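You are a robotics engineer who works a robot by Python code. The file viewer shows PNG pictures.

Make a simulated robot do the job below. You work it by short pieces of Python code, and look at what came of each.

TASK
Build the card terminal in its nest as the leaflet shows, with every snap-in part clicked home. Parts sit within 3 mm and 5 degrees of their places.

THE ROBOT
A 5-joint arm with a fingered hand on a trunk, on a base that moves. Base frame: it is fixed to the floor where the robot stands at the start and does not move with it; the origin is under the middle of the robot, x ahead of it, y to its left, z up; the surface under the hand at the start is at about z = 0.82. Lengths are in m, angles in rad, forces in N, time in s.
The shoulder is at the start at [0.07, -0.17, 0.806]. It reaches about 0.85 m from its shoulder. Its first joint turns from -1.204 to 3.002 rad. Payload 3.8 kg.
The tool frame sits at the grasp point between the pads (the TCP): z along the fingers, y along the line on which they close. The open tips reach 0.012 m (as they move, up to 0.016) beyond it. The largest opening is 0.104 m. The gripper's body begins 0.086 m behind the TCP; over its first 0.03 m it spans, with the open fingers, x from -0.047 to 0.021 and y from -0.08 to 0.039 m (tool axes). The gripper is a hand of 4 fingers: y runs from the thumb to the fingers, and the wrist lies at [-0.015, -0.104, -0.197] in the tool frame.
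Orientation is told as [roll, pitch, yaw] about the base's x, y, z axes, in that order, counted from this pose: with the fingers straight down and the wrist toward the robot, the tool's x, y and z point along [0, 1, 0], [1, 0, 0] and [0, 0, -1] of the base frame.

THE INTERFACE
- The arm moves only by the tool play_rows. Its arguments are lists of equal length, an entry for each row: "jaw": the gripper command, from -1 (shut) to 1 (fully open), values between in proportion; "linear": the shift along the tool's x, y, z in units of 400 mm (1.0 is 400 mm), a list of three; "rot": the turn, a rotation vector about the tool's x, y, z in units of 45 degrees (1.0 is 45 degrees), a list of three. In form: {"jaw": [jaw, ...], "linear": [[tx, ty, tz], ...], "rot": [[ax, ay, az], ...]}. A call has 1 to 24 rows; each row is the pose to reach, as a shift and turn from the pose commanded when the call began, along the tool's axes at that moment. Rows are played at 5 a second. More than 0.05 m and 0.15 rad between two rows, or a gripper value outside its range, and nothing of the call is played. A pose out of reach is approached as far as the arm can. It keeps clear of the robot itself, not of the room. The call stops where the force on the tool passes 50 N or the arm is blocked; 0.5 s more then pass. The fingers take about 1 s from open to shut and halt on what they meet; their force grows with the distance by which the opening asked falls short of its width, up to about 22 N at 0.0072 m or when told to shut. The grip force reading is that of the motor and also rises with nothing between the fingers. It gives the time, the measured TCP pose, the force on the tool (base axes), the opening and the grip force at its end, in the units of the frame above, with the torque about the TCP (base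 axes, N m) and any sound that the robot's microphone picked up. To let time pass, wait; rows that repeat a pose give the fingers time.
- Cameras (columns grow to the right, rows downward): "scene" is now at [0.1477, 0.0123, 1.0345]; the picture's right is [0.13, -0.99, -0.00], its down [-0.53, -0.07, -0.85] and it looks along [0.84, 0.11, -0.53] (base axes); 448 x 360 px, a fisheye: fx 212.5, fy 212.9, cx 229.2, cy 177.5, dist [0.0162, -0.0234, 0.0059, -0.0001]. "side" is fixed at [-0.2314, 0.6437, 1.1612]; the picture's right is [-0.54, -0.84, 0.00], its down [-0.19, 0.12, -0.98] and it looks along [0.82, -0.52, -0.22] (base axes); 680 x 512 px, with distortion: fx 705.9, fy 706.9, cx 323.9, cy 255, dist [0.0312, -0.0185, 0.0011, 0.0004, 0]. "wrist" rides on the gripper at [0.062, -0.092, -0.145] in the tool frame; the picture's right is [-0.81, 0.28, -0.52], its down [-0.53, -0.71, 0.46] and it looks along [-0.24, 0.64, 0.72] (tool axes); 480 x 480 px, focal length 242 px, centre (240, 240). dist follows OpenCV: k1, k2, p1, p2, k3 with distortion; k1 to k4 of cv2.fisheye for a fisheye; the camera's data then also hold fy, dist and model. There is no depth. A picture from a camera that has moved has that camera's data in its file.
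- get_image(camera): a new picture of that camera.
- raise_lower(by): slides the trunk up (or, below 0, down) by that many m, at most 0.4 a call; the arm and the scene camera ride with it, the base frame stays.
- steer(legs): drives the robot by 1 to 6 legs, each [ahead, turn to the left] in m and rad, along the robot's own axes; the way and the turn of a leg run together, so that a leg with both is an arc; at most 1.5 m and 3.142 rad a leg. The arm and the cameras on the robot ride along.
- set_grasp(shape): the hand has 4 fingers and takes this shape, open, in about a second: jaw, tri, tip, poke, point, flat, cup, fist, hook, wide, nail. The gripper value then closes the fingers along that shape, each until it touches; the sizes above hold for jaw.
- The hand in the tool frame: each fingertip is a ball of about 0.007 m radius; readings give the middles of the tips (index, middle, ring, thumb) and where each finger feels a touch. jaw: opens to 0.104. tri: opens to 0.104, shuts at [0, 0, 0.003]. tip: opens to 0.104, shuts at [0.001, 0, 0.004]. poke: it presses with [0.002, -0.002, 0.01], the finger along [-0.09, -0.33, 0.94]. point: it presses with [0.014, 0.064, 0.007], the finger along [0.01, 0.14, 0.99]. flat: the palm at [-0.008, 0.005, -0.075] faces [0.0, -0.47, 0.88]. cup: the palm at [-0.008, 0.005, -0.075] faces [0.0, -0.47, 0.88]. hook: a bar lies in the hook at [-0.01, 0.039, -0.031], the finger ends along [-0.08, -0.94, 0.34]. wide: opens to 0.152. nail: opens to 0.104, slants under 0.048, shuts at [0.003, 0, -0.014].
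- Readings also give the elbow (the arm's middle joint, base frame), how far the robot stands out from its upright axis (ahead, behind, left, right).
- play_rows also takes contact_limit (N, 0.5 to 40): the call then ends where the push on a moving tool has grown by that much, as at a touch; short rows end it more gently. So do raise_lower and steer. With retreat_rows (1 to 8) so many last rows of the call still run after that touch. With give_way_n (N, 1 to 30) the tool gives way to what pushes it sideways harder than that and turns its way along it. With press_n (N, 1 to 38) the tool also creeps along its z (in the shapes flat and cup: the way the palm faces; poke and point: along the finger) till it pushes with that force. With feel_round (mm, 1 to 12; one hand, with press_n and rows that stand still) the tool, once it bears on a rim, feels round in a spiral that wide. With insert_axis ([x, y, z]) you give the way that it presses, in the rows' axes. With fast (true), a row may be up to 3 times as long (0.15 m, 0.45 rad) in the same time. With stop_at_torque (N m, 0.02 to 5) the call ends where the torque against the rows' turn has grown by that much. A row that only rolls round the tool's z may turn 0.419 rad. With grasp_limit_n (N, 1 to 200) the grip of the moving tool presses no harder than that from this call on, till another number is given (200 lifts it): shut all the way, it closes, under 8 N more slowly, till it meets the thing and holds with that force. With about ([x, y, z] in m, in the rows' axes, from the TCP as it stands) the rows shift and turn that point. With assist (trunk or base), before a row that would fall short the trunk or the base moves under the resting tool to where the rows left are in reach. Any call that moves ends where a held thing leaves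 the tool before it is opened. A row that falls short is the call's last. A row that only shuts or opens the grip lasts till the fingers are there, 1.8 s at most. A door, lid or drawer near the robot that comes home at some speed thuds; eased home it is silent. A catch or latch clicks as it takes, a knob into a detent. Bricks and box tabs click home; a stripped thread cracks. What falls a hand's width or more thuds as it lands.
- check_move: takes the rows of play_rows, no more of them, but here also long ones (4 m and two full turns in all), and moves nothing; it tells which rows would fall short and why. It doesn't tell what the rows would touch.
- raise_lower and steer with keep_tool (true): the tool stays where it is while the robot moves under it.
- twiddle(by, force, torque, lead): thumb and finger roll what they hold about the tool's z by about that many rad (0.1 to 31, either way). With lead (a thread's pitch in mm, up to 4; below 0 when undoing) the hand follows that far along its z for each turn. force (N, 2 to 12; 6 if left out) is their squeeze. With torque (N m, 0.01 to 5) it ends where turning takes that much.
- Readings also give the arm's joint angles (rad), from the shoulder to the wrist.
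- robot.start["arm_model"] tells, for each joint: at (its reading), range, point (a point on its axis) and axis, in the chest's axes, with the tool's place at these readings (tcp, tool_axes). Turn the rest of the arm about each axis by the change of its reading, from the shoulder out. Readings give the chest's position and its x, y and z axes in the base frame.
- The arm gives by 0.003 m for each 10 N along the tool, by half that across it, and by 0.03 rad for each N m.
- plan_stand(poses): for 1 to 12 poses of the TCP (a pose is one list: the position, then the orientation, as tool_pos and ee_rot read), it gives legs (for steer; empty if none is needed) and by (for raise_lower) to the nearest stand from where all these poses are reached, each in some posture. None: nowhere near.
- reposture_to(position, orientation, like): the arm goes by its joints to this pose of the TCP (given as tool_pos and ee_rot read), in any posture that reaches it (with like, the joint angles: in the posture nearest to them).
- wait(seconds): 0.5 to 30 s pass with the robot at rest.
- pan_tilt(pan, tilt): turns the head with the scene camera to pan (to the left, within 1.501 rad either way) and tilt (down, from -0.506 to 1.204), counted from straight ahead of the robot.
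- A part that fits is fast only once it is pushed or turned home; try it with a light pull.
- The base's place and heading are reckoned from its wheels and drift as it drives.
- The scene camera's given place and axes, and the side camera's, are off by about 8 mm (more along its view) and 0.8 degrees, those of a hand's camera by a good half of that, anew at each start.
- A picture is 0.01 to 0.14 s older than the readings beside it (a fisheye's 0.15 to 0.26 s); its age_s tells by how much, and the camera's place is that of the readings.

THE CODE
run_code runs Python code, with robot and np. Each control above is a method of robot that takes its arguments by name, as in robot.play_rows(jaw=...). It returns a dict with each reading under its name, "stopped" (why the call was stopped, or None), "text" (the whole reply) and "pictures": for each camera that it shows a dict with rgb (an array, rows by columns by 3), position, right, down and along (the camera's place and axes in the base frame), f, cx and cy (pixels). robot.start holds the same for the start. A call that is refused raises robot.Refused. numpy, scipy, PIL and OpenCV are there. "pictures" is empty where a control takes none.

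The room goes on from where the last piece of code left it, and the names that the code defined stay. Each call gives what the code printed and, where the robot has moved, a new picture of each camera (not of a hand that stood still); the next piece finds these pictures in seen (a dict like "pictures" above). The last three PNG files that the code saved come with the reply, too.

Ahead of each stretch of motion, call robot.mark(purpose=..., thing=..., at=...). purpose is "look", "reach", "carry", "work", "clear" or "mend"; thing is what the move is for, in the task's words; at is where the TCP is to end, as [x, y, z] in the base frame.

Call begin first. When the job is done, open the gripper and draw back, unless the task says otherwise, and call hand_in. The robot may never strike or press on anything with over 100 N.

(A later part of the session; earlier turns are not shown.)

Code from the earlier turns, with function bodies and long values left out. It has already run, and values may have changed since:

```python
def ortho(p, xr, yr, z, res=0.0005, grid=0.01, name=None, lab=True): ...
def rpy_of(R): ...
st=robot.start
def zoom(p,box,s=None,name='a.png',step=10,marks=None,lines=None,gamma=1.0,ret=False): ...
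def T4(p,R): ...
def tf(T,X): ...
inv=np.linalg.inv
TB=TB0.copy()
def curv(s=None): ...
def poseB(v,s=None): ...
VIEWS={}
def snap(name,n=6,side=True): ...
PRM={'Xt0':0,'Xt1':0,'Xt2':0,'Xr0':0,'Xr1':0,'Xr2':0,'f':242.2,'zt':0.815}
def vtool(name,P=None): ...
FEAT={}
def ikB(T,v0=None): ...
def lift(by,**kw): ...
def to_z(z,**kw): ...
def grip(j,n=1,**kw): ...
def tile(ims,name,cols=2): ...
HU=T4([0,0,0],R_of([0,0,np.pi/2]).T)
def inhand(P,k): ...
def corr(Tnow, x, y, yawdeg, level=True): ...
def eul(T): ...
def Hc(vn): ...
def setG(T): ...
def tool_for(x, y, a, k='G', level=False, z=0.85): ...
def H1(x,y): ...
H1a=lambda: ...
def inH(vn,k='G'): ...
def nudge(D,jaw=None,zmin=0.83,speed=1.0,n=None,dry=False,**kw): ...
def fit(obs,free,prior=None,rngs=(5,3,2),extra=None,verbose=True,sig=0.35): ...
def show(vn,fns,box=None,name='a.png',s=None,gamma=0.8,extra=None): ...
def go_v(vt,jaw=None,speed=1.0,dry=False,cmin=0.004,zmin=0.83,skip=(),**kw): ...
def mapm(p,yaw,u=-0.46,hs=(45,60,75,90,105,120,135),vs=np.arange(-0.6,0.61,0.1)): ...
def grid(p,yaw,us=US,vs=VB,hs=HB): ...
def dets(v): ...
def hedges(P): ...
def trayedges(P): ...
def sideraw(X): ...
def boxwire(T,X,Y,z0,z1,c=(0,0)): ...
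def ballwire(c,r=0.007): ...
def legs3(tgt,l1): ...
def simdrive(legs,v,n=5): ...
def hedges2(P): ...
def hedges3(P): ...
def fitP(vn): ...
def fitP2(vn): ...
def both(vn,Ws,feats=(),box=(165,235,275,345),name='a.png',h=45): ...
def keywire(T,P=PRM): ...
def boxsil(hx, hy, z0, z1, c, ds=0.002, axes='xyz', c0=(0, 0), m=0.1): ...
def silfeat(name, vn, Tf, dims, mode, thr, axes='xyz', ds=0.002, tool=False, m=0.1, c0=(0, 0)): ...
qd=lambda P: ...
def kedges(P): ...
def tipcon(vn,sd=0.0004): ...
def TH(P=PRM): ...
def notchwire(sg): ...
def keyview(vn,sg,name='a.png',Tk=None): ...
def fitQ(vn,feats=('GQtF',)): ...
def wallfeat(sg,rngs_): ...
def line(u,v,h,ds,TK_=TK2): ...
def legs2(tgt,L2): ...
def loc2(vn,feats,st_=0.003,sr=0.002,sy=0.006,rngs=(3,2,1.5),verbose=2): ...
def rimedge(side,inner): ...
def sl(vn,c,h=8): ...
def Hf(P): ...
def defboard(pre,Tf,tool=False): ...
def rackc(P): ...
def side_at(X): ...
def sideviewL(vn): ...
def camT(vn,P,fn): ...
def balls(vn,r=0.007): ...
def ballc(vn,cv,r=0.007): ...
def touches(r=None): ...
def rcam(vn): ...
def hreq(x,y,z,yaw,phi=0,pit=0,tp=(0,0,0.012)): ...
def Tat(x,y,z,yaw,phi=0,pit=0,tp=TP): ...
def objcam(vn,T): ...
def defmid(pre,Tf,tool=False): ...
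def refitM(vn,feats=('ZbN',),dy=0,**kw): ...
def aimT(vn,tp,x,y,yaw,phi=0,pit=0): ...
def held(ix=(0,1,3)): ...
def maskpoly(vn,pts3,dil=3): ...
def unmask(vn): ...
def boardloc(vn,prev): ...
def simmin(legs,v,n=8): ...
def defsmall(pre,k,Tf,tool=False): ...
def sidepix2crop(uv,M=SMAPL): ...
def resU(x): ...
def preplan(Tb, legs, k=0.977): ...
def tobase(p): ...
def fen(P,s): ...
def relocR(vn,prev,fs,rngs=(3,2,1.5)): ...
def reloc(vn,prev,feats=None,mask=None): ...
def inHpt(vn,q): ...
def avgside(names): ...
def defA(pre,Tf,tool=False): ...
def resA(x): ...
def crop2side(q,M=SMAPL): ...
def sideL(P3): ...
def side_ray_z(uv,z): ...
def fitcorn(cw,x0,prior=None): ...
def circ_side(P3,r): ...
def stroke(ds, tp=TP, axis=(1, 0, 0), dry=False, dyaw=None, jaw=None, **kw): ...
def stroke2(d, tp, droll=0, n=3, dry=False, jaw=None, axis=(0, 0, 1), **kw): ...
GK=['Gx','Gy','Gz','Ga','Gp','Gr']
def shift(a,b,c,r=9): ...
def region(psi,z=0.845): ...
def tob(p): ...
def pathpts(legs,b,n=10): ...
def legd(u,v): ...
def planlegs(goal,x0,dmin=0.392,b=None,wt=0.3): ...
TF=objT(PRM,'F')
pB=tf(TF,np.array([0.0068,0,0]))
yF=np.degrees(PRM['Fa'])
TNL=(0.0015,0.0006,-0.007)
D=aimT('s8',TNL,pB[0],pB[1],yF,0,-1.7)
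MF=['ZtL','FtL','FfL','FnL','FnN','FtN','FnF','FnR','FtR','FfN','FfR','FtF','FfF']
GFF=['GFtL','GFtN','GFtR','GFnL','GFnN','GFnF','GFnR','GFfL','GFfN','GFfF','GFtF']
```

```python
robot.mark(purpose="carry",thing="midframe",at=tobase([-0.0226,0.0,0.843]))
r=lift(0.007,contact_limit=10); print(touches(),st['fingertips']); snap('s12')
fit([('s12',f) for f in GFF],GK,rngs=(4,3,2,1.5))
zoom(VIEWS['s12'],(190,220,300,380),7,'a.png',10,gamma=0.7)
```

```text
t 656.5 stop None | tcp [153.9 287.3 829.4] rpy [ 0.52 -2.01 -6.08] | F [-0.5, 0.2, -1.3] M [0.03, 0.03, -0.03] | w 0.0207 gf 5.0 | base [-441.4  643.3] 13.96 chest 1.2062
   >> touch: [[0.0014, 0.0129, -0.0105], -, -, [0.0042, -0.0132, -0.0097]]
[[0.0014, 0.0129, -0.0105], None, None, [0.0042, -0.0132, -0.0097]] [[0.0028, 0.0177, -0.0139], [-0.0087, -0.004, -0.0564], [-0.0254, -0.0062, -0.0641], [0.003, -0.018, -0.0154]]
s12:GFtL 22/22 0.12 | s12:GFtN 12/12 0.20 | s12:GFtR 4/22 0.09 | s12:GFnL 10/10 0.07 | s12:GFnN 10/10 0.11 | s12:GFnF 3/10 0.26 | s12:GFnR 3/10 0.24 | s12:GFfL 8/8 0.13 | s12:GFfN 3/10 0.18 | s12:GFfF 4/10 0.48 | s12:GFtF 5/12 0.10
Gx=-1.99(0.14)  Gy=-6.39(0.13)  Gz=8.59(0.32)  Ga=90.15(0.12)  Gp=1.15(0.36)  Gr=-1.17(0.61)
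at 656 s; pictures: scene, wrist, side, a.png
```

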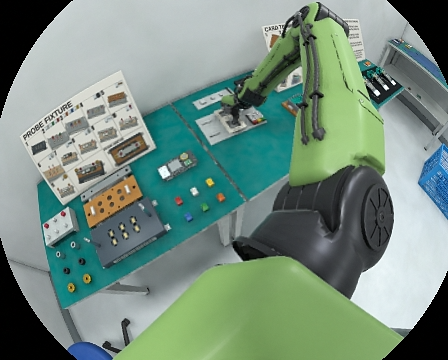

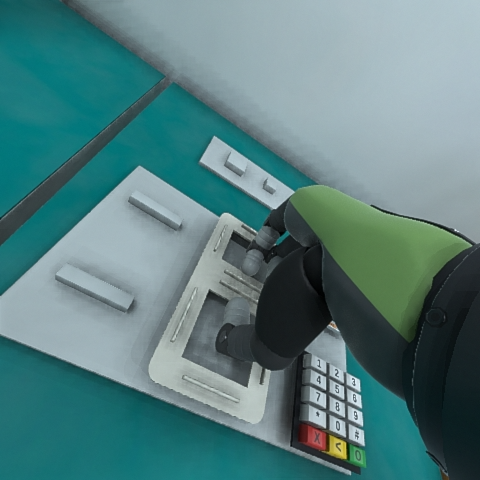

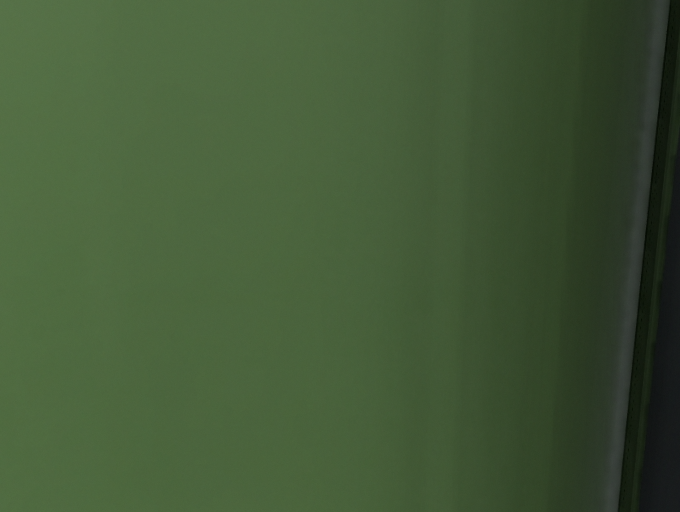

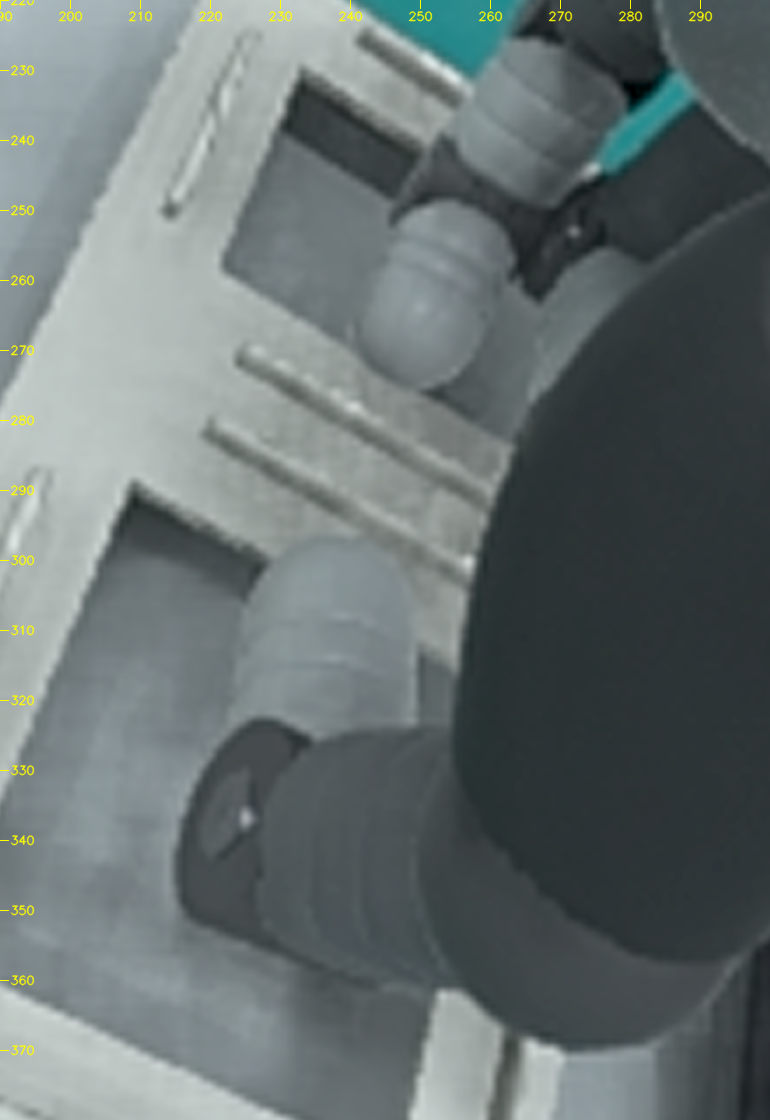

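```python
gp={'Gz':(0.0087,0.0004),'Gp':(np.radians(1.3),0.01),'Gr':(np.radians(-0.6),0.01)}
fit([('s12',f) for f in GFF],GK,gp,rngs=(2,1.5))
xy=H1(-0.0294,0.0002)
Tb=tool_for(xy[0],xy[1],H1a(),z=0.872,level=True); print(eul(Tb),np.degrees(rpy_of(Tb[:3,:3])))
v=ikB(inv(TB)@Tb); print(v.round(3),curv().round(3))
vc=curv(); 
for s in np.linspace(0,1,6):
    vv=vc+(v-vc)*s; vv[5]=v[5]; T_=TB@poseB(vv); print(eul(T_@inhand(PRM,'G')))
```

```text
s12:GFtL 22/22 0.13 | s12:GFtN 12/12 0.20 | s12:GFtR 4/22 0.03 | s12:GFnL 10/10 0.08 | s12:GFnN 10/10 0.13 | s12:GFnF 3/10 0.31 | s12:GFnR 3/10 0.25 | s12:GFfL 8/8 0.13 | s12:GFfN 3/10 0.13 | s12:GFfF 4/10 0.48 | s12:GFtF 5/12 0.14
Gx=-2.05(0.10)  Gy=-6.45(0.10)  Gz=8.71(0.23)  Ga=90.14(0.12)  Gp=1.31(0.25)  Gr=-0.85(0.38)
[-22.79  -1.57 863.41] mm [178.69  -0.85  89.43] deg [ 0.8528 -1.3059 -0.5939]
[-0.893  1.418  0.824  0.601  1.626  1.28 ] [-1.049  2.115  1.653 -0.33   2.412  1.206]
[147.33 291.4  911.81] mm [-0.32 -0.68 -6.05] deg
[144.07 223.61 912.04] mm [-0.85 -0.21 -5.36] deg
[124.06 156.39 909.2 ] mm [-1.04  0.18 -4.43] deg
[ 87.43  94.   901.91] mm [-0.92  0.39 -3.28] deg
[ 35.48  40.7  889.47] mm [-0.55  0.35 -1.94] deg
[-29.41   0.42 872.  ] mm [ 0.    0.   -0.44] deg
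at 656 s; pictures: none, as the robot has not moved
```

```python
def holding(n=2): return (st['stopped'] is None) and sum(t is not None for t in touches())>=n
r=lift(v[5]-curv()[5]); print(touches()); assert holding()
snap('s13'); fit([('s13',f) for f in GFF],GK,rngs=(3,2,1.5))
r=go_v(v,speed=0.5); print(touches()); snap('s14')
fit([('s14',f) for f in GFF],GK,rngs=(3,2,1.5))
```

```text
t 657.9 stop None | tcp [153.9 287.1 903.6] rpy [ 0.4  -1.72 -6.37] | F [-0.1, 0.3, -1.1] M [0.01, -0.01, 0.0] | w 0.0207 gf 4.8 | base [-441.4  643.2] 13.96 chest 1.2819
   >> touch: [[0.0022, 0.013, -0.0088], -, -, [0.0038, -0.0122, -0.0099]]
[[0.0022, 0.013, -0.0088], None, None, [0.0038, -0.0122, -0.0099]]
s13:GFtL 12/22 0.40 | s13:GFtN 12/12 0.45 | s13:GFtR 2/22 0.25 | s13:GFnL 1/10 0.19 | s13:GFnN 4/10 0.40 | s13:GFnF 3/10 0.13 | s13:GFnR 3/10 0.08 | s13:GFfL 6/8 0.09 | s13:GFfN 3/10 0.35 | s13:GFfF 4/10 0.34 | s13:GFtF 1/12 0.97
Gx=-2.31(0.18)  Gy=-6.52(0.17)  Gz=9.44(0.39)  Ga=90.11(0.26)  Gp=1.58(0.55)  Gr=0.00(1.07)
rows 22 z min 0.8647 max 0.9039 end 0.8647 (0.0073, 'housing', 0) every row is in reach
t 662.9 stop None | tcp [-23.6  -3.1 866.2] rpy [ 0.74 -1.38 -0.64] | F [0.3, -0.5, 0.4] M [-0.02, 0.01, -0.02] | w 0.0198 gf 5.1 | base [-441.5  643.1] 13.96 chest 1.2818
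   >> touch: [[0.0002, 0.012, -0.0099], -, -, [0.0029, -0.014, -0.0077]]
   >> joints allow a turn about the tool's z of: [0.0, 0.0]
[[0.0002, 0.012, -0.0099], None, None, [0.0029, -0.014, -0.0077]]
s14:GFtL 22/22 0.10 | s14:GFtN 12/12 0.08 | s14:GFtR 4/22 0.09 | s14:GFnL 10/10 0.13 | s14:GFnN 10/10 0.12 | s14:GFnF 3/10 0.18 | s14:GFnR 3/10 0.28 | s14:GFfL 8/8 0.20 | s14:GFfN 3/10 0.16 | s14:GFfF 3/10 0.22 | s14:GFtF 5/12 0.07
Gx=-2.15(0.11)  Gy=-7.46(0.10)  Gz=7.55(0.29)  Ga=89.28(0.13)  Gp=-2.56(0.40)  Gr=-6.09(0.79)
at 663 s; pictures: scene, wrist, side
```

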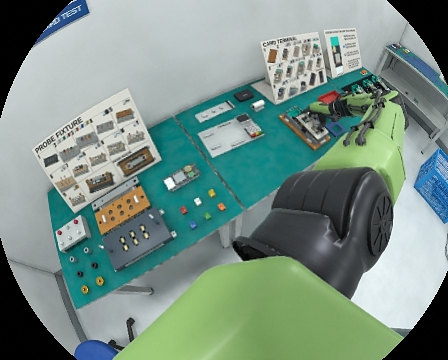

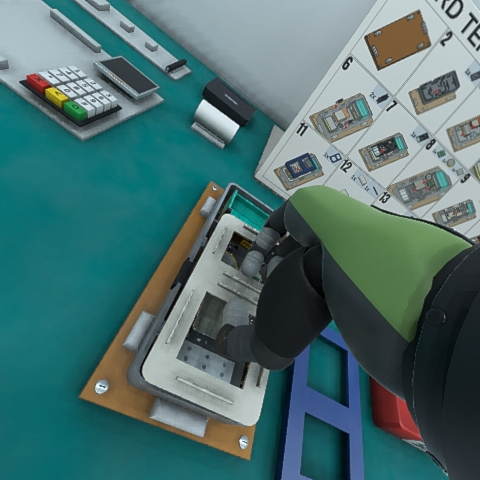

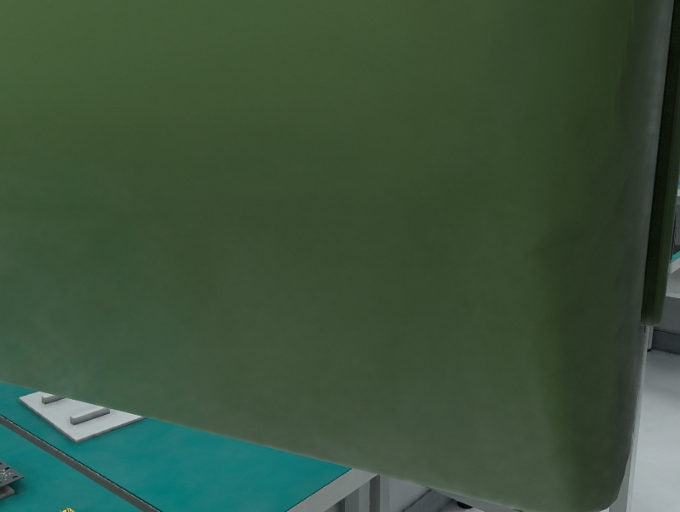

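```python
snap('s15')
print(touches(robot.get_image(camera='wrist')) if False else '')
fit([('s15',f) for f in GFF],GK,rngs=(3,2,1.5))
FM=np.array([(a*0.066,b*0.037,c) for a in (-1,1) for b in (-1,1) for c in (0.003,-0.002)])
maskpoly('s15',tf(vtool('s15')@inhand(PRM,'G'),FM))
print([k for k in FEAT if k[0] in 'nsre' and len(k)<=4])
HF=['nN','nL','sNR','sNL','sFL','rLo','rLi','rNo','rFo','rFi']
HF=[f for f in HF if f in FEAT]
loc2('s15',HF,st_=0.006,sr=0.005,sy=0.01,rngs=(7,5,3,2,1.5)); unmask('s15')
Tp=inH('s15')
show('s15',HF+GFF,(70,160,330,470),'a.png',4)
```

```text
s15:GFtL 22/22 0.10 | s15:GFtN 12/12 0.09 | s15:GFtR 4/22 0.07 | s15:GFnL 10/10 0.13 | s15:GFnN 10/10 0.12 | s15:GFnF 3/10 0.19 | s15:GFnR 4/10 0.49 | s15:GFfL 8/8 0.20 | s15:GFfN 3/10 0.15 | s15:GFfF 3/10 0.22 | s15:GFtF 5/12 0.06
Gx=-2.15(0.11)  Gy=-7.46(0.10)  Gz=7.56(0.28)  Ga=89.28(0.13)  Gp=-2.55(0.40)  Gr=-6.07(0.79)
['rim0', 'nF', 'nL', 'nN', 'nR', 'sFL', 'sFR', 'sNL', 'sNR', 'edge', 'nNr', 'nNl', 'nFr', 'nFl', 'nRt', 'nLt', 'nRb', 'nLb', 'rimG', 'rim1', 'nNt', 'nNb', 'rLi', 'rLo', 'rRi', 'rRo', 'rNi', 'rNo', 'rFi', 'rFo', 'ribN', 'ribR']
s15:nN 20/20 0.21 | s15:nL 30/30 0.15 | s15:sNR 10/10 0.30 | s15:sNL 10/10 0.70 | s15:sFL 9/10 0.89 | s15:rLo 19/33 0.60 | s15:rLi 16/33 0.08 | s15:rNo 8/18 0.75 | s15:rFo 11/18 0.76 | s15:rFi 11/18 0.15
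s15.t0=-0.59(0.09)  s15.t1=3.22(0.12)  s15.t2=-0.95(0.23)  s15.r0=0.50(0.20)  s15.r1=0.54(0.13)  s15.r2=-0.10(0.05)
part in housing frame [-31.71   1.96  43.31] mm [-4.82 -3.36 -1.09] deg
at 663 s; pictures: a.png
```

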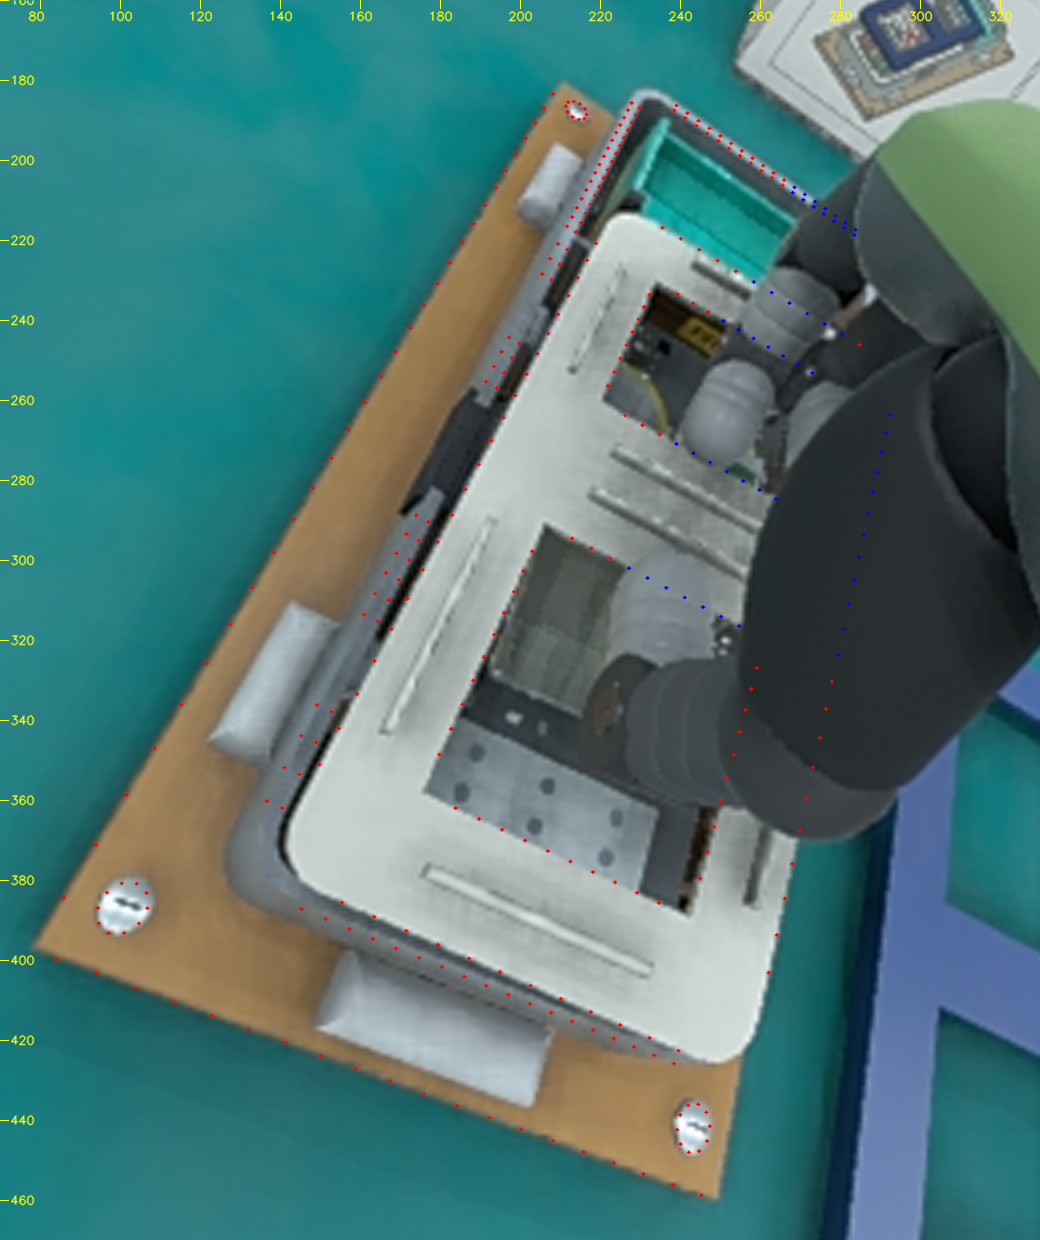

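```python
xy=H1(-0.0294,0.0002)
D=corr(Tp,xy[0],xy[1],H1a()); dz=nudge(D,dry=True); print(dz)
assert dz>-0.008
r=nudge(D,n=3); print(touches()); snap('s16')
def midfit(vn,prev):
    fit([(vn,f) for f in GFF],GK,rngs=(4,3,2,1.5))
    maskpoly(vn,tf(vtool(vn)@inhand(PRM,'G'),FM),dil=2)
    relocR(vn,prev,HF,rngs=(4,3,2,1.5)); unmask(vn); return inH(vn)
Tp=midfit('s16','s15')
```

```text
nudge mm [ 1.94 -0.96 35.29] chest off 0.9
0.03529320129581803
nudge mm [ 1.94 -0.96 35.29] chest off 0.9
t 664.4 stop None | tcp [-21.   -3.1 902. ] rpy [5.79 1.78 0.62] | F [0.6, -0.3, 0.0] M [0.01, -0.03, 0.01] | w 0.0198 gf 4.8 | base [-441.5  643.1] 13.95 chest 1.2818
   >> touch: [[0.0009, 0.0116, -0.0103], -, -, [0.0024, -0.0138, -0.0084]]
   >> joints allow a turn about the tool's z of: [0.0, 0.0]
[[0.0009, 0.0116, -0.0103], None, None, [0.0024, -0.0138, -0.0084]]
s16:GFtL 22/22 0.11 | s16:GFtN 11/12 0.26 | s16:GFtR 4/22 0.12 | s16:GFnL 10/10 0.10 | s16:GFnN 6/10 0.18 | s16:GFnF 3/10 0.17 | s16:GFnR 3/10 0.47 | s16:GFfL 7/8 0.34 | s16:GFfN 3/10 0.15 | s16:GFfF 3/10 0.22 | s16:GFtF 5/12 0.09
Gx=-2.25(0.11)  Gy=-7.27(0.11)  Gz=7.81(0.30)  Ga=88.88(0.14)  Gp=-2.22(0.43)  Gr=-7.64(0.88)
s16:nN 20/20 0.34 | s16:nL 30/30 0.20 | s16:sNR 10/10 0.55 | s16:sNL 10/10 0.25 | s16:sFL 7/10 0.76 | s16:rLo 33/33 0.57 | s16:rLi 33/33 0.37 | s16:rNo 18/18 0.62 | s16:rFo 12/18 0.16 | s16:rFi 0/18 0.00
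s16.t0=-0.59(0.13)  s16.t1=2.44(0.12)  s16.t2=-1.20(0.29)  s16.r0=0.53(0.10)  s16.r1=0.50(0.09)  s16.r2=0.07(0.05)
part in housing frame [-28.5    0.45  79.65] mm [-1.37  0.18 -0.21] deg
at 664 s; pictures: scene, wrist, side
```

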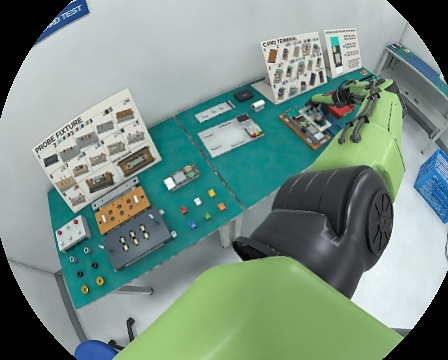

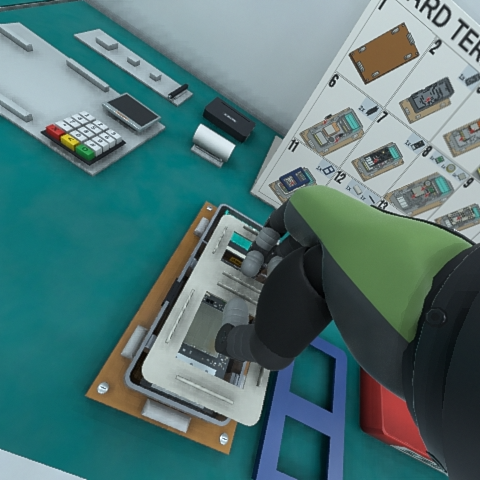

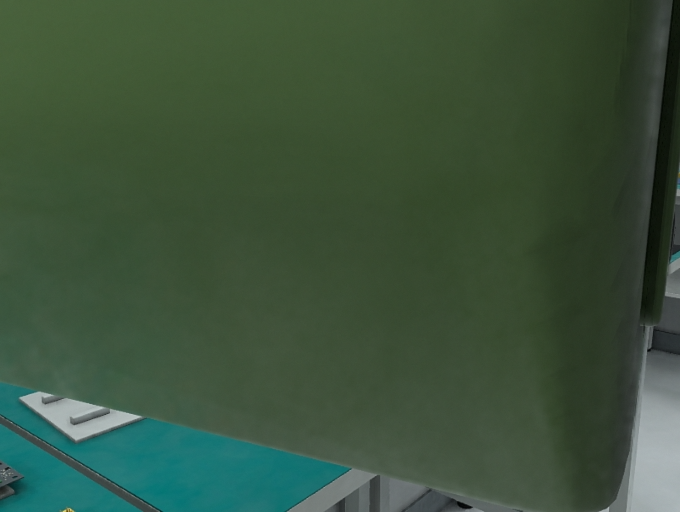

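```python
r=lift(-0.046); print(touches()); snap('s17')
Tp=midfit('s17','s16')
show('s17',HF+GFF,(70,150,330,460),'a.png',4)
```

```text
t 665.6 stop None | tcp [-21.3  -2.4 855.8] rpy [5.84 2.06 0.62] | F [1.4, 0.5, -0.7] M [0.01, 0.0, -0.01] | w 0.0198 gf 5.1 | base [-441.5  643.1] 13.95 chest 1.2374
   >> touch: [[0.0013, 0.0115, -0.0102], -, -, [0.0032, -0.0135, -0.0079]]
[[0.0013, 0.0115, -0.0102], None, None, [0.0032, -0.0135, -0.0079]]
s17:GFtL 22/22 0.12 | s17:GFtN 12/12 0.13 | s17:GFtR 4/22 0.08 | s17:GFnL 10/10 0.15 | s17:GFnN 10/10 0.13 | s17:GFnF 3/10 0.20 | s17:GFnR 3/10 0.36 | s17:GFfL 8/8 0.16 | s17:GFfN 3/10 0.19 | s17:GFfF 3/10 0.14 | s17:GFtF 1/12 0.26
Gx=-2.23(0.11)  Gy=-7.23(0.11)  Gz=7.54(0.29)  Ga=88.82(0.14)  Gp=-1.73(0.50)  Gr=-6.73(0.88)
s17:nN 20/20 0.16 | s17:nL 30/30 0.25 | s17:sNR 10/10 0.27 | s17:sNL 10/10 0.57 | s17:sFL 7/10 0.63 | s17:rLo 33/33 0.62 | s17:rLi 13/33 0.11 | s17:rNo 16/18 0.56 | s17:rFo 10/18 0.67 | s17:rFi 10/18 0.16
s17.t0=-1.12(0.06)  s17.t1=2.21(0.07)  s17.t2=-0.05(0.20)  s17.r0=0.68(0.10)  s17.r1=0.59(0.08)  s17.r2=-0.01(0.04)
part in housing frame [-29.28   0.82  34.38] mm [-0.26  1.06 -0.29] deg
at 666 s; pictures: scene, wrist, side, a.png
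```

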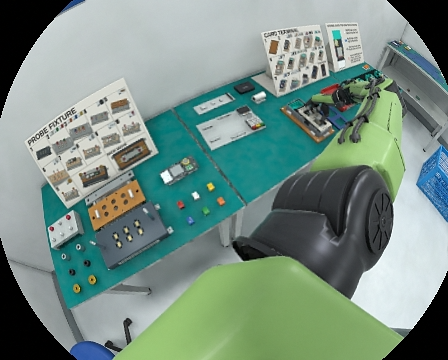

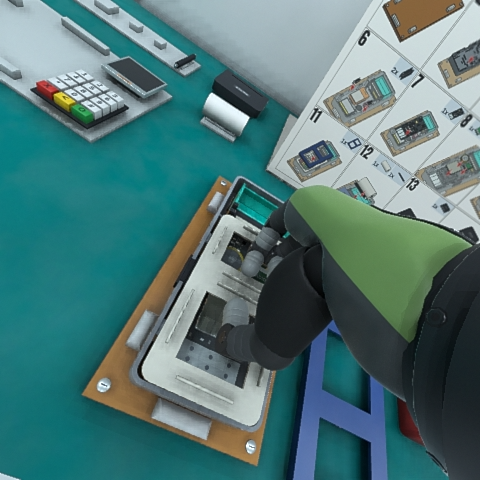

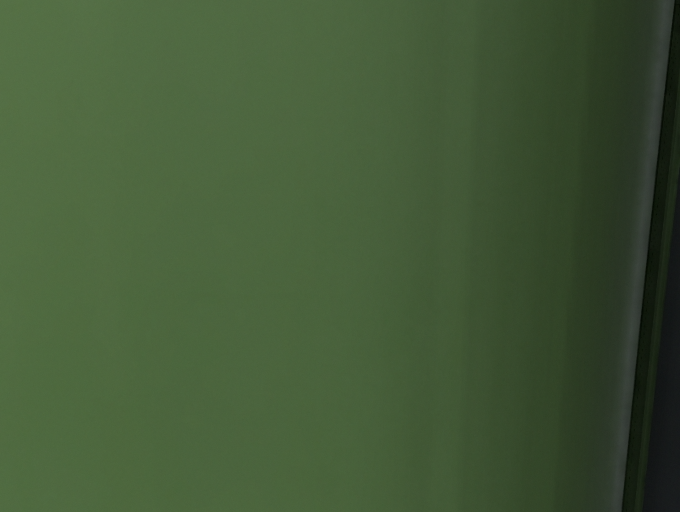

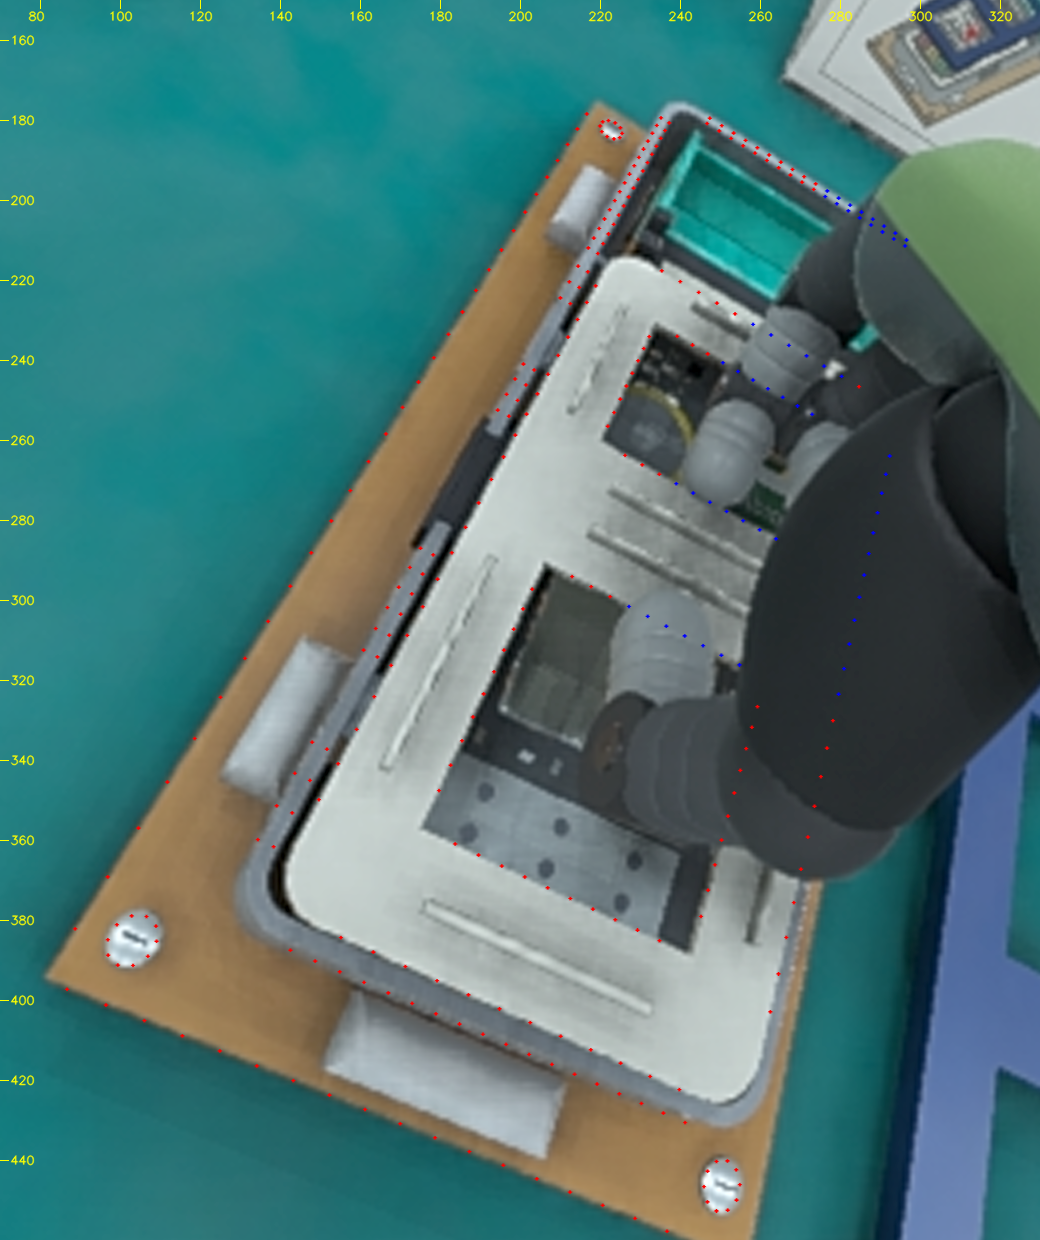

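```python
r=lift(-0.0115,contact_limit=2); print(touches()); snap('s18')
Tp=midfit('s18','s17')
show('s18',HF+GFF,(70,150,330,460),'a.png',4)
```

```text
t 667.0 stop the force on the tool changed by as much as was asked; the commanded pose is now the measured one | tcp [-21.1  -3.1 847.3] rpy [5.79 2.01 0.62] | F [0.2, -0.7, 0.9] M [0.02, 0.0, -0.03] | w 0.0199 gf 5.5 | base [-441.5  643.1] 13.95 chest 1.2276
   >> touch: [[0.0013, 0.0124, -0.0082], -, -, [0.0032, -0.0142, -0.0092]]
   >> stopped: the force on the tool changed by as much as was asked; the commanded pose is now the measured one
[[0.0013, 0.0124, -0.0082], None, None, [0.0032, -0.0142, -0.0092]]
s18:GFtL 22/22 0.15 | s18:GFtN 12/12 0.13 | s18:GFtR 4/22 0.15 | s18:GFnL 10/10 0.15 | s18:GFnN 10/10 0.15 | s18:GFnF 3/10 0.10 | s18:GFnR 3/10 0.23 | s18:GFfL 8/8 0.13 | s18:GFfN 3/10 0.20 | s18:GFfF 3/10 0.22 | s18:GFtF 5/12 0.09
Gx=-2.23(0.11)  Gy=-6.96(0.11)  Gz=7.93(0.29)  Ga=88.62(0.13)  Gp=-1.07(0.38)  Gr=-7.08(0.80)
s18:nN 20/20 0.18 | s18:nL 30/30 0.24 | s18:sNR 10/10 0.29 | s18:sNL 10/10 0.67 | s18:sFL 6/10 0.58 | s18:rLo 33/33 0.58 | s18:rLi 16/33 0.24 | s18:rNo 15/18 0.85 | s18:rFo 10/18 0.66 | s18:rFi 10/18 0.18
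s18.t0=-1.16(0.06)  s18.t1=2.50(0.06)  s18.t2=0.48(0.19)  s18.r0=0.82(0.10)  s18.r1=0.70(0.08)  s18.r2=-0.01(0.04)
part in housing frame [-28.81   0.38  26.79] mm [-0.54  1.8  -0.41] deg
at 667 s; pictures: scene, wrist, side, a.png
```

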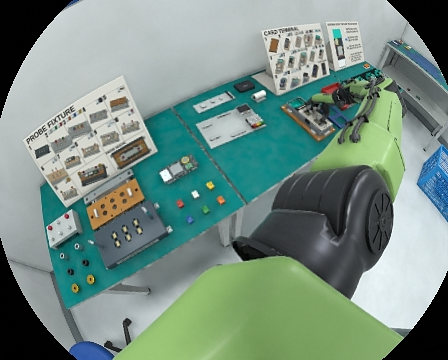

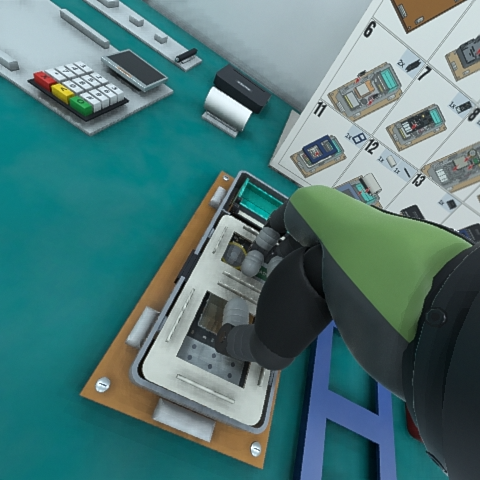

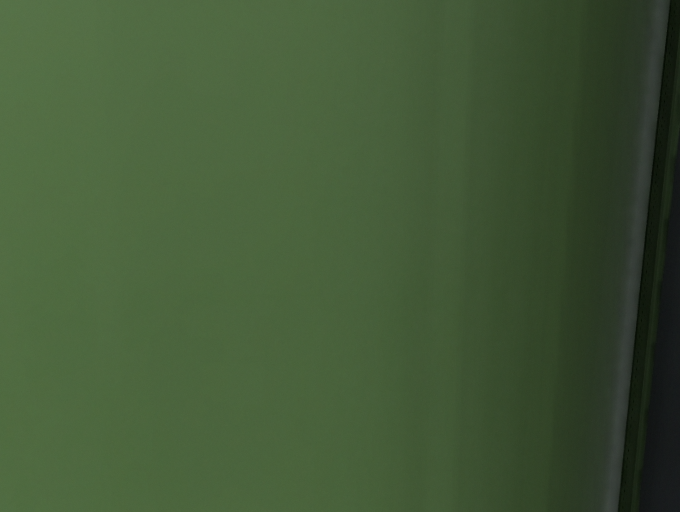

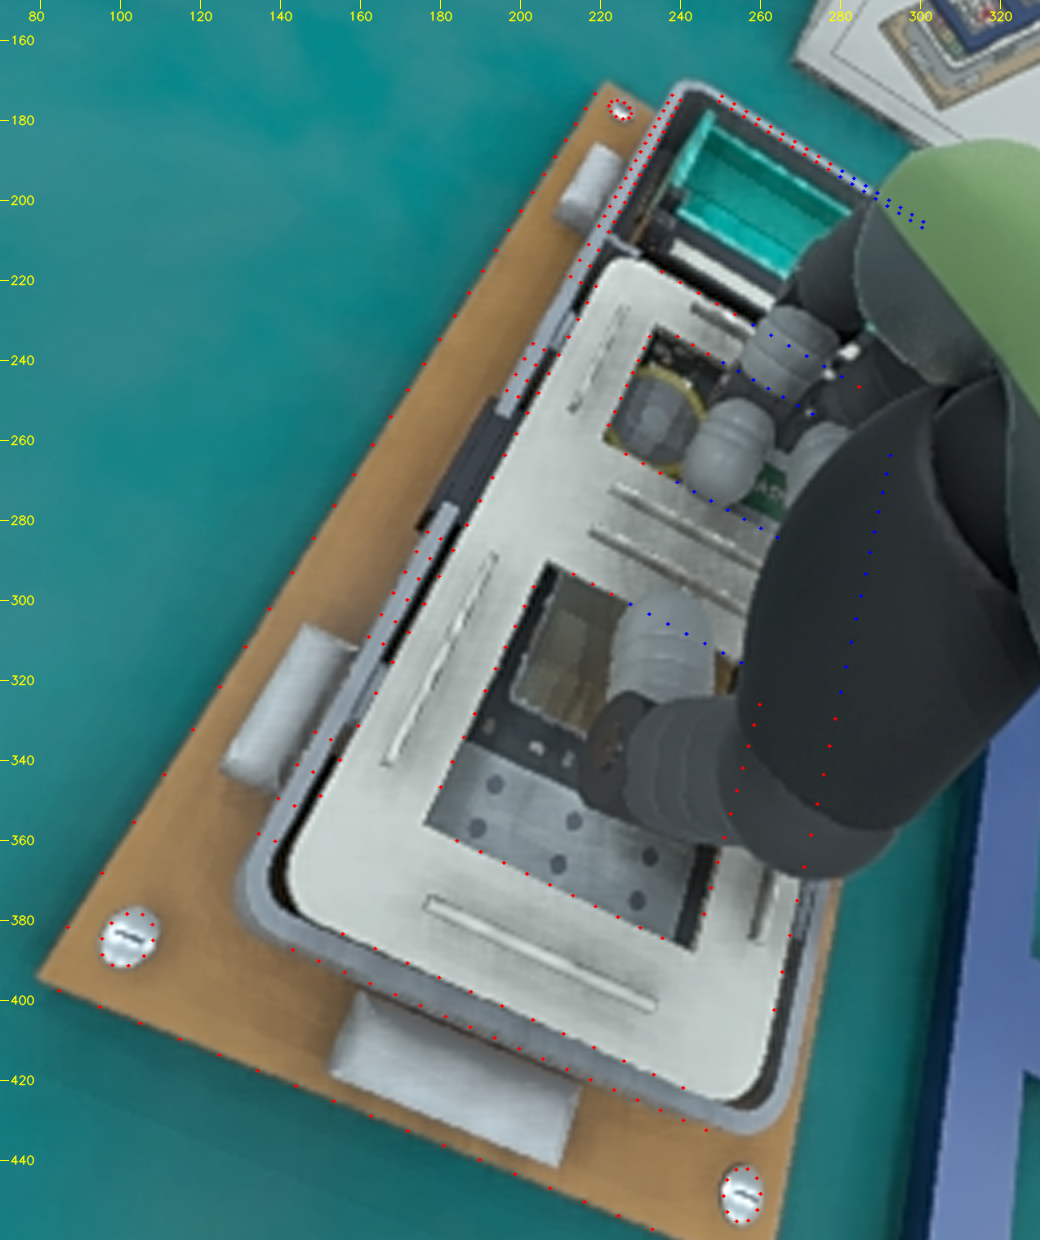

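```python
ims=[]
for vn in ['s17','s18']:
    o=ortho(Hc(vn),(-0.105,0.05),(-0.048,0.048),0.026,res=0.00014,grid=0.01); ims.append((255*(o/255.)**0.8).astype(np.uint8))
tile(ims,'a.png',2)
print(Hc('s18')['position'])
```

```text
[-0.1043  0.0441  0.1789]
at 667 s; pictures: a.png
```

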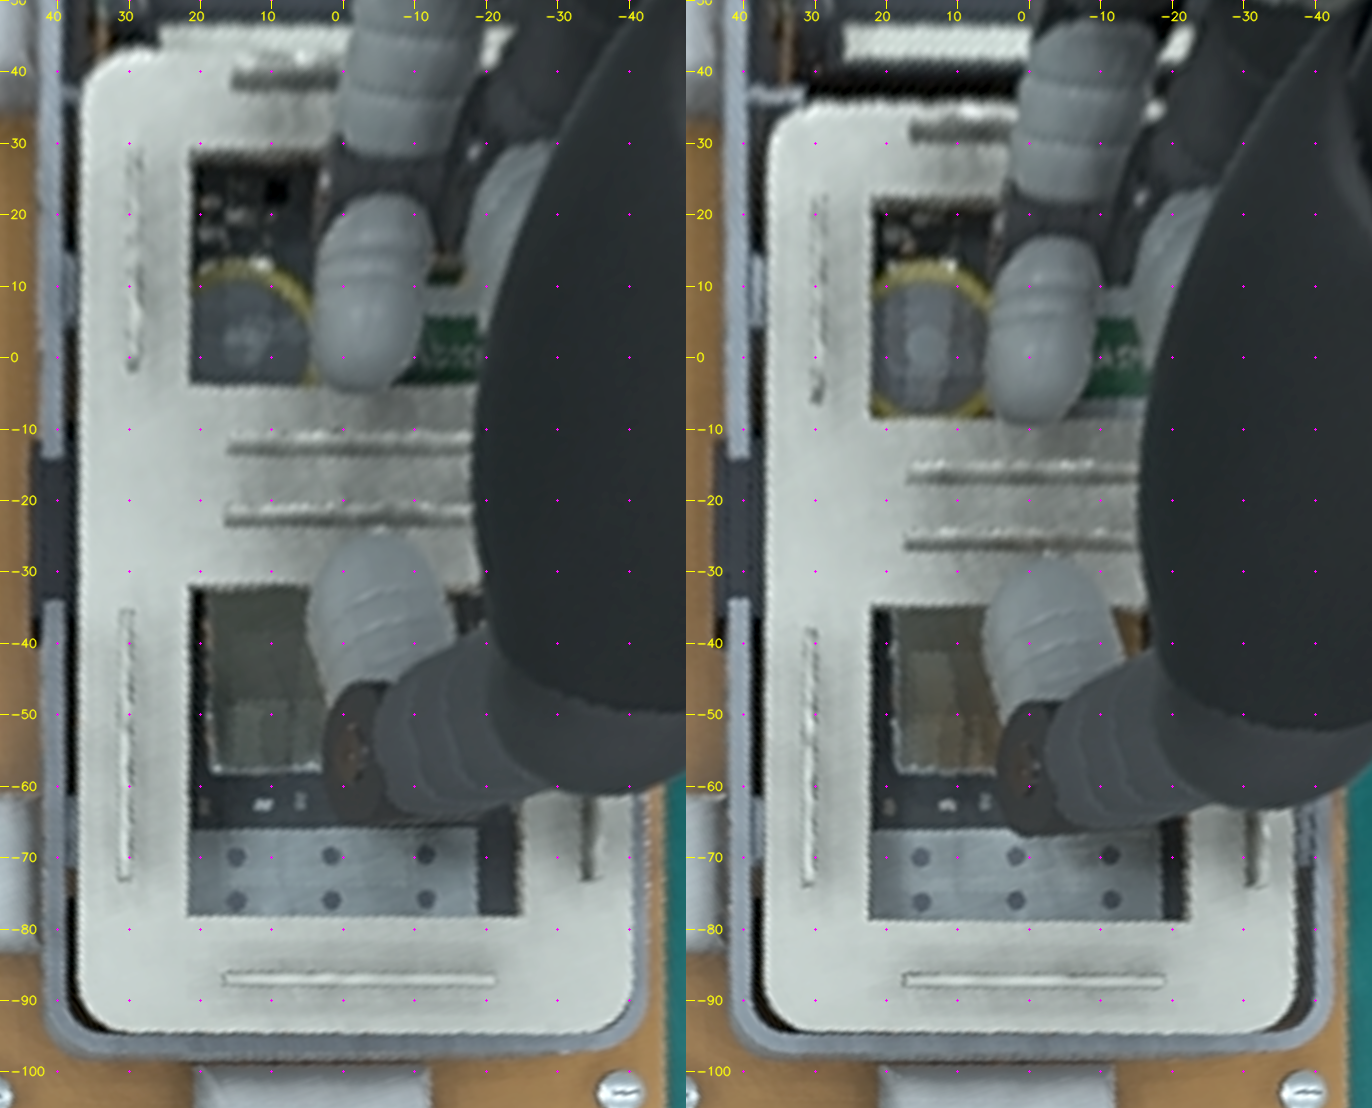

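```python
D=T4([0.0012,-0.0001,0],np.eye(3)); dz=nudge(D,dry=True)
r=nudge(D,n=2); print(touches()); snap('s19')
Tp=midfit('s19','s18')
o=ortho(Hc('s19'),(-0.105,0.05),(-0.048,0.048),0.026,res=0.00014,grid=0.01,name='a.png')
```

```text
nudge mm [ 1.2  -0.1   1.29] chest off -1.1
nudge mm [ 1.2  -0.1   1.29] chest off -1.1
t 667.5 stop None | tcp [-21.6  -3.7 848.8] rpy [5.9  2.01 0.62] | F [-0.2, -0.6, -0.6] M [0.02, -0.03, -0.03] | w 0.0199 gf 4.4 | base [-441.6  643.1] 13.95 chest 1.2275
   >> touch: [[0.001, 0.0114, -0.0089], -, -, [0.0036, -0.014, -0.0089]]
   >> joints allow a turn about the tool's z of: [0.0, 0.0]
[[0.001, 0.0114, -0.0089], None, None, [0.0036, -0.014, -0.0089]]
s19:GFtL 22/22 0.14 | s19:GFtN 12/12 0.08 | s19:GFtR 4/22 0.15 | s19:GFnL 10/10 0.15 | s19:GFnN 10/10 0.14 | s19:GFnF 3/10 0.08 | s19:GFnR 3/10 0.16 | s19:GFfL 8/8 0.15 | s19:GFfN 3/10 0.23 | s19:GFfF 3/10 0.25 | s19:GFtF 5/12 0.09
Gx=-2.22(0.11)  Gy=-6.92(0.11)  Gz=7.82(0.28)  Ga=88.56(0.13)  Gp=-1.13(0.38)  Gr=-7.62(0.82)
s19:nN 20/20 0.15 | s19:nL 30/30 0.19 | s19:sNR 10/10 0.28 | s19:sNL 10/10 0.66 | s19:sFL 7/10 0.65 | s19:rLo 33/33 0.59 | s19:rLi 17/33 0.12 | s19:rNo 14/18 0.73 | s19:rFo 10/18 0.63 | s19:rFi 10/18 0.21
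s19.t0=-0.33(0.05)  s19.t1=3.13(0.06)  s19.t2=-0.61(0.18)  s19.r0=0.93(0.10)  s19.r1=0.77(0.08)  s19.r2=0.03(0.04)
part in housing frame [-28.44   0.38  27.11] mm [-0.85  1.82 -0.44] deg
at 668 s; pictures: scene, wrist, side, a.png
```

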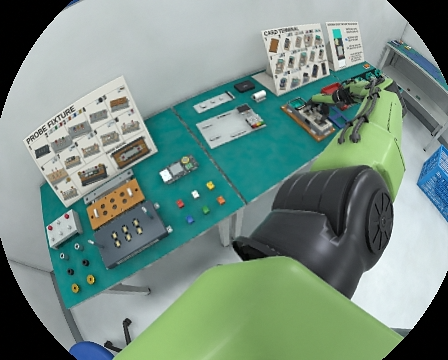

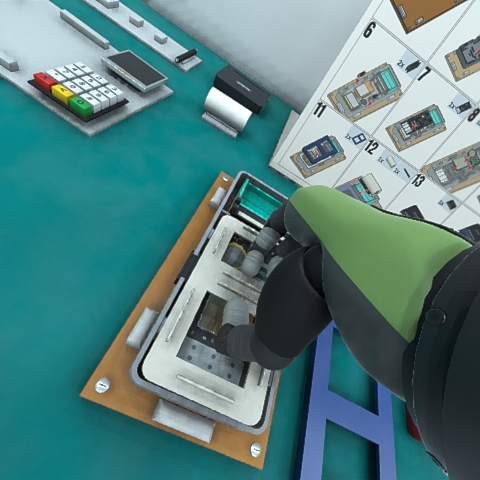

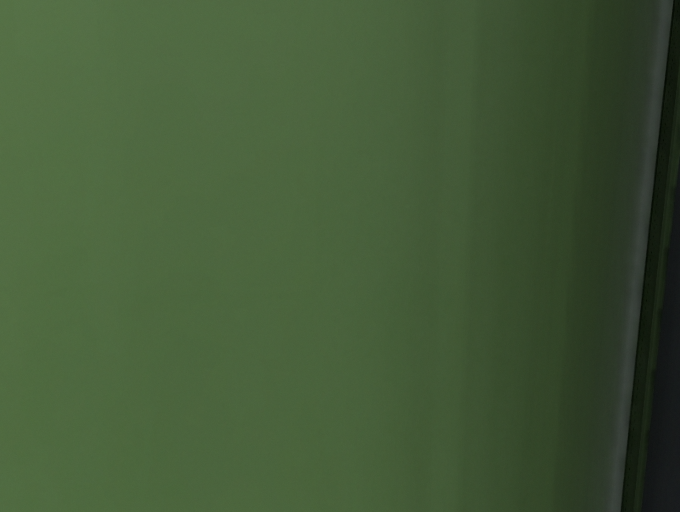

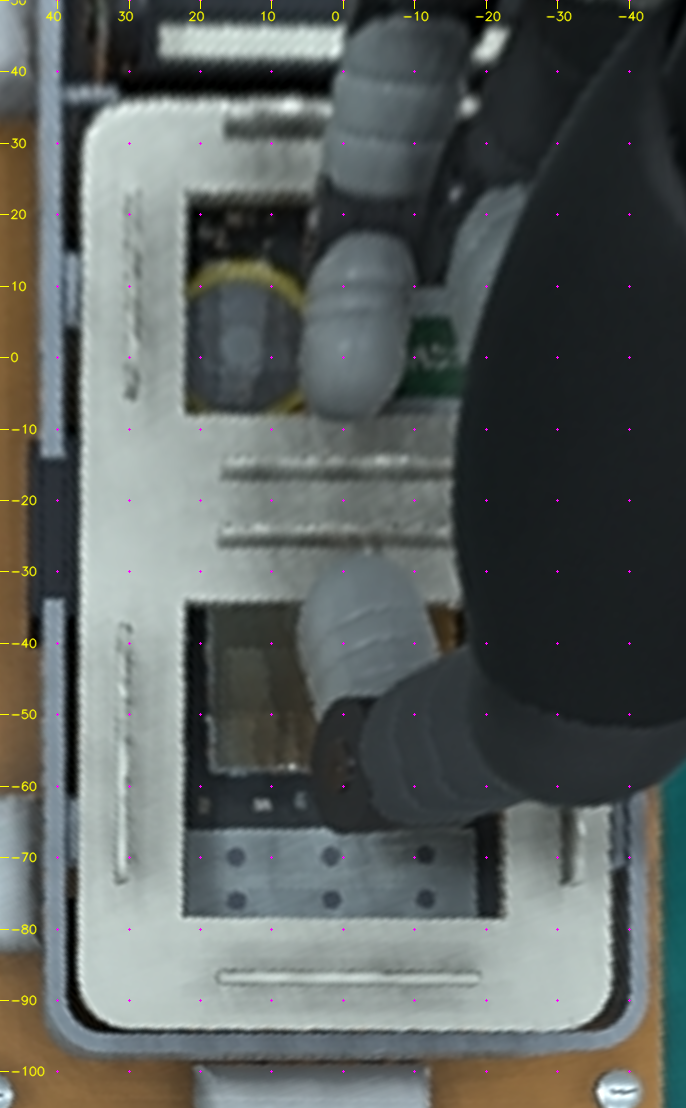

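```python
r=lift(-0.004,contact_limit=2); print(touches()); snap('s20')
Tp=midfit('s20','s19')
o=ortho(Hc('s20'),(-0.105,0.05),(-0.048,0.048),0.026,res=0.00014,grid=0.01,name='a.png')
```

```text
t 668.6 stop the force on the tool changed by as much as was asked; the commanded pose is now the measured one | tcp [-20.7  -3.3 845.1] rpy [5.9  1.95 0.5 ] | F [-1.1, -1.5, -1.7] M [0.01, -0.09, -0.04] | w 0.0206 gf 5.0 | base [-441.6  643.2] 13.94 chest 1.2245
   >> touch: [[0.0023, 0.0124, -0.0098], -, -, [0.0035, -0.0141, -0.0078]]
   >> heard: snap
   >> stopped: the force on the tool changed by as much as was asked; the commanded pose is now the measured one
[[0.0023, 0.0124, -0.0098], None, None, [0.0035, -0.0141, -0.0078]]
s20:GFtL 22/22 0.17 | s20:GFtN 12/12 0.15 | s20:GFtR 4/22 0.13 | s20:GFnL 10/10 0.15 | s20:GFnN 10/10 0.27 | s20:GFnF 3/10 0.17 | s20:GFnR 3/10 0.16 | s20:GFfL 8/8 0.13 | s20:GFfN 3/10 0.20 | s20:GFfF 4/10 0.14 | s20:GFtF 5/12 0.12
Gx=-2.00(0.12)  Gy=-6.75(0.11)  Gz=7.61(0.29)  Ga=89.74(0.13)  Gp=-2.22(0.40)  Gr=-6.35(0.80)
s20:nN 20/20 0.16 | s20:nL 30/30 0.17 | s20:sNR 10/10 0.33 | s20:sNL 10/10 0.53 | s20:sFL 7/10 0.71 | s20:rLo 33/33 0.59 | s20:rLi 31/33 0.64 | s20:rNo 8/18 0.53 | s20:rFo 10/18 0.55 | s20:rFi 10/18 0.29
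s20.t0=-1.00(0.05)  s20.t1=1.99(0.05)  s20.t2=0.23(0.18)  s20.r0=0.97(0.10)  s20.r1=0.80(0.08)  s20.r2=0.03(0.04)
part in housing frame [-28.07  -0.47  24.  ] mm [0.5  0.57 0.48] deg
at 669 s; pictures: scene, wrist, side, a.png
```

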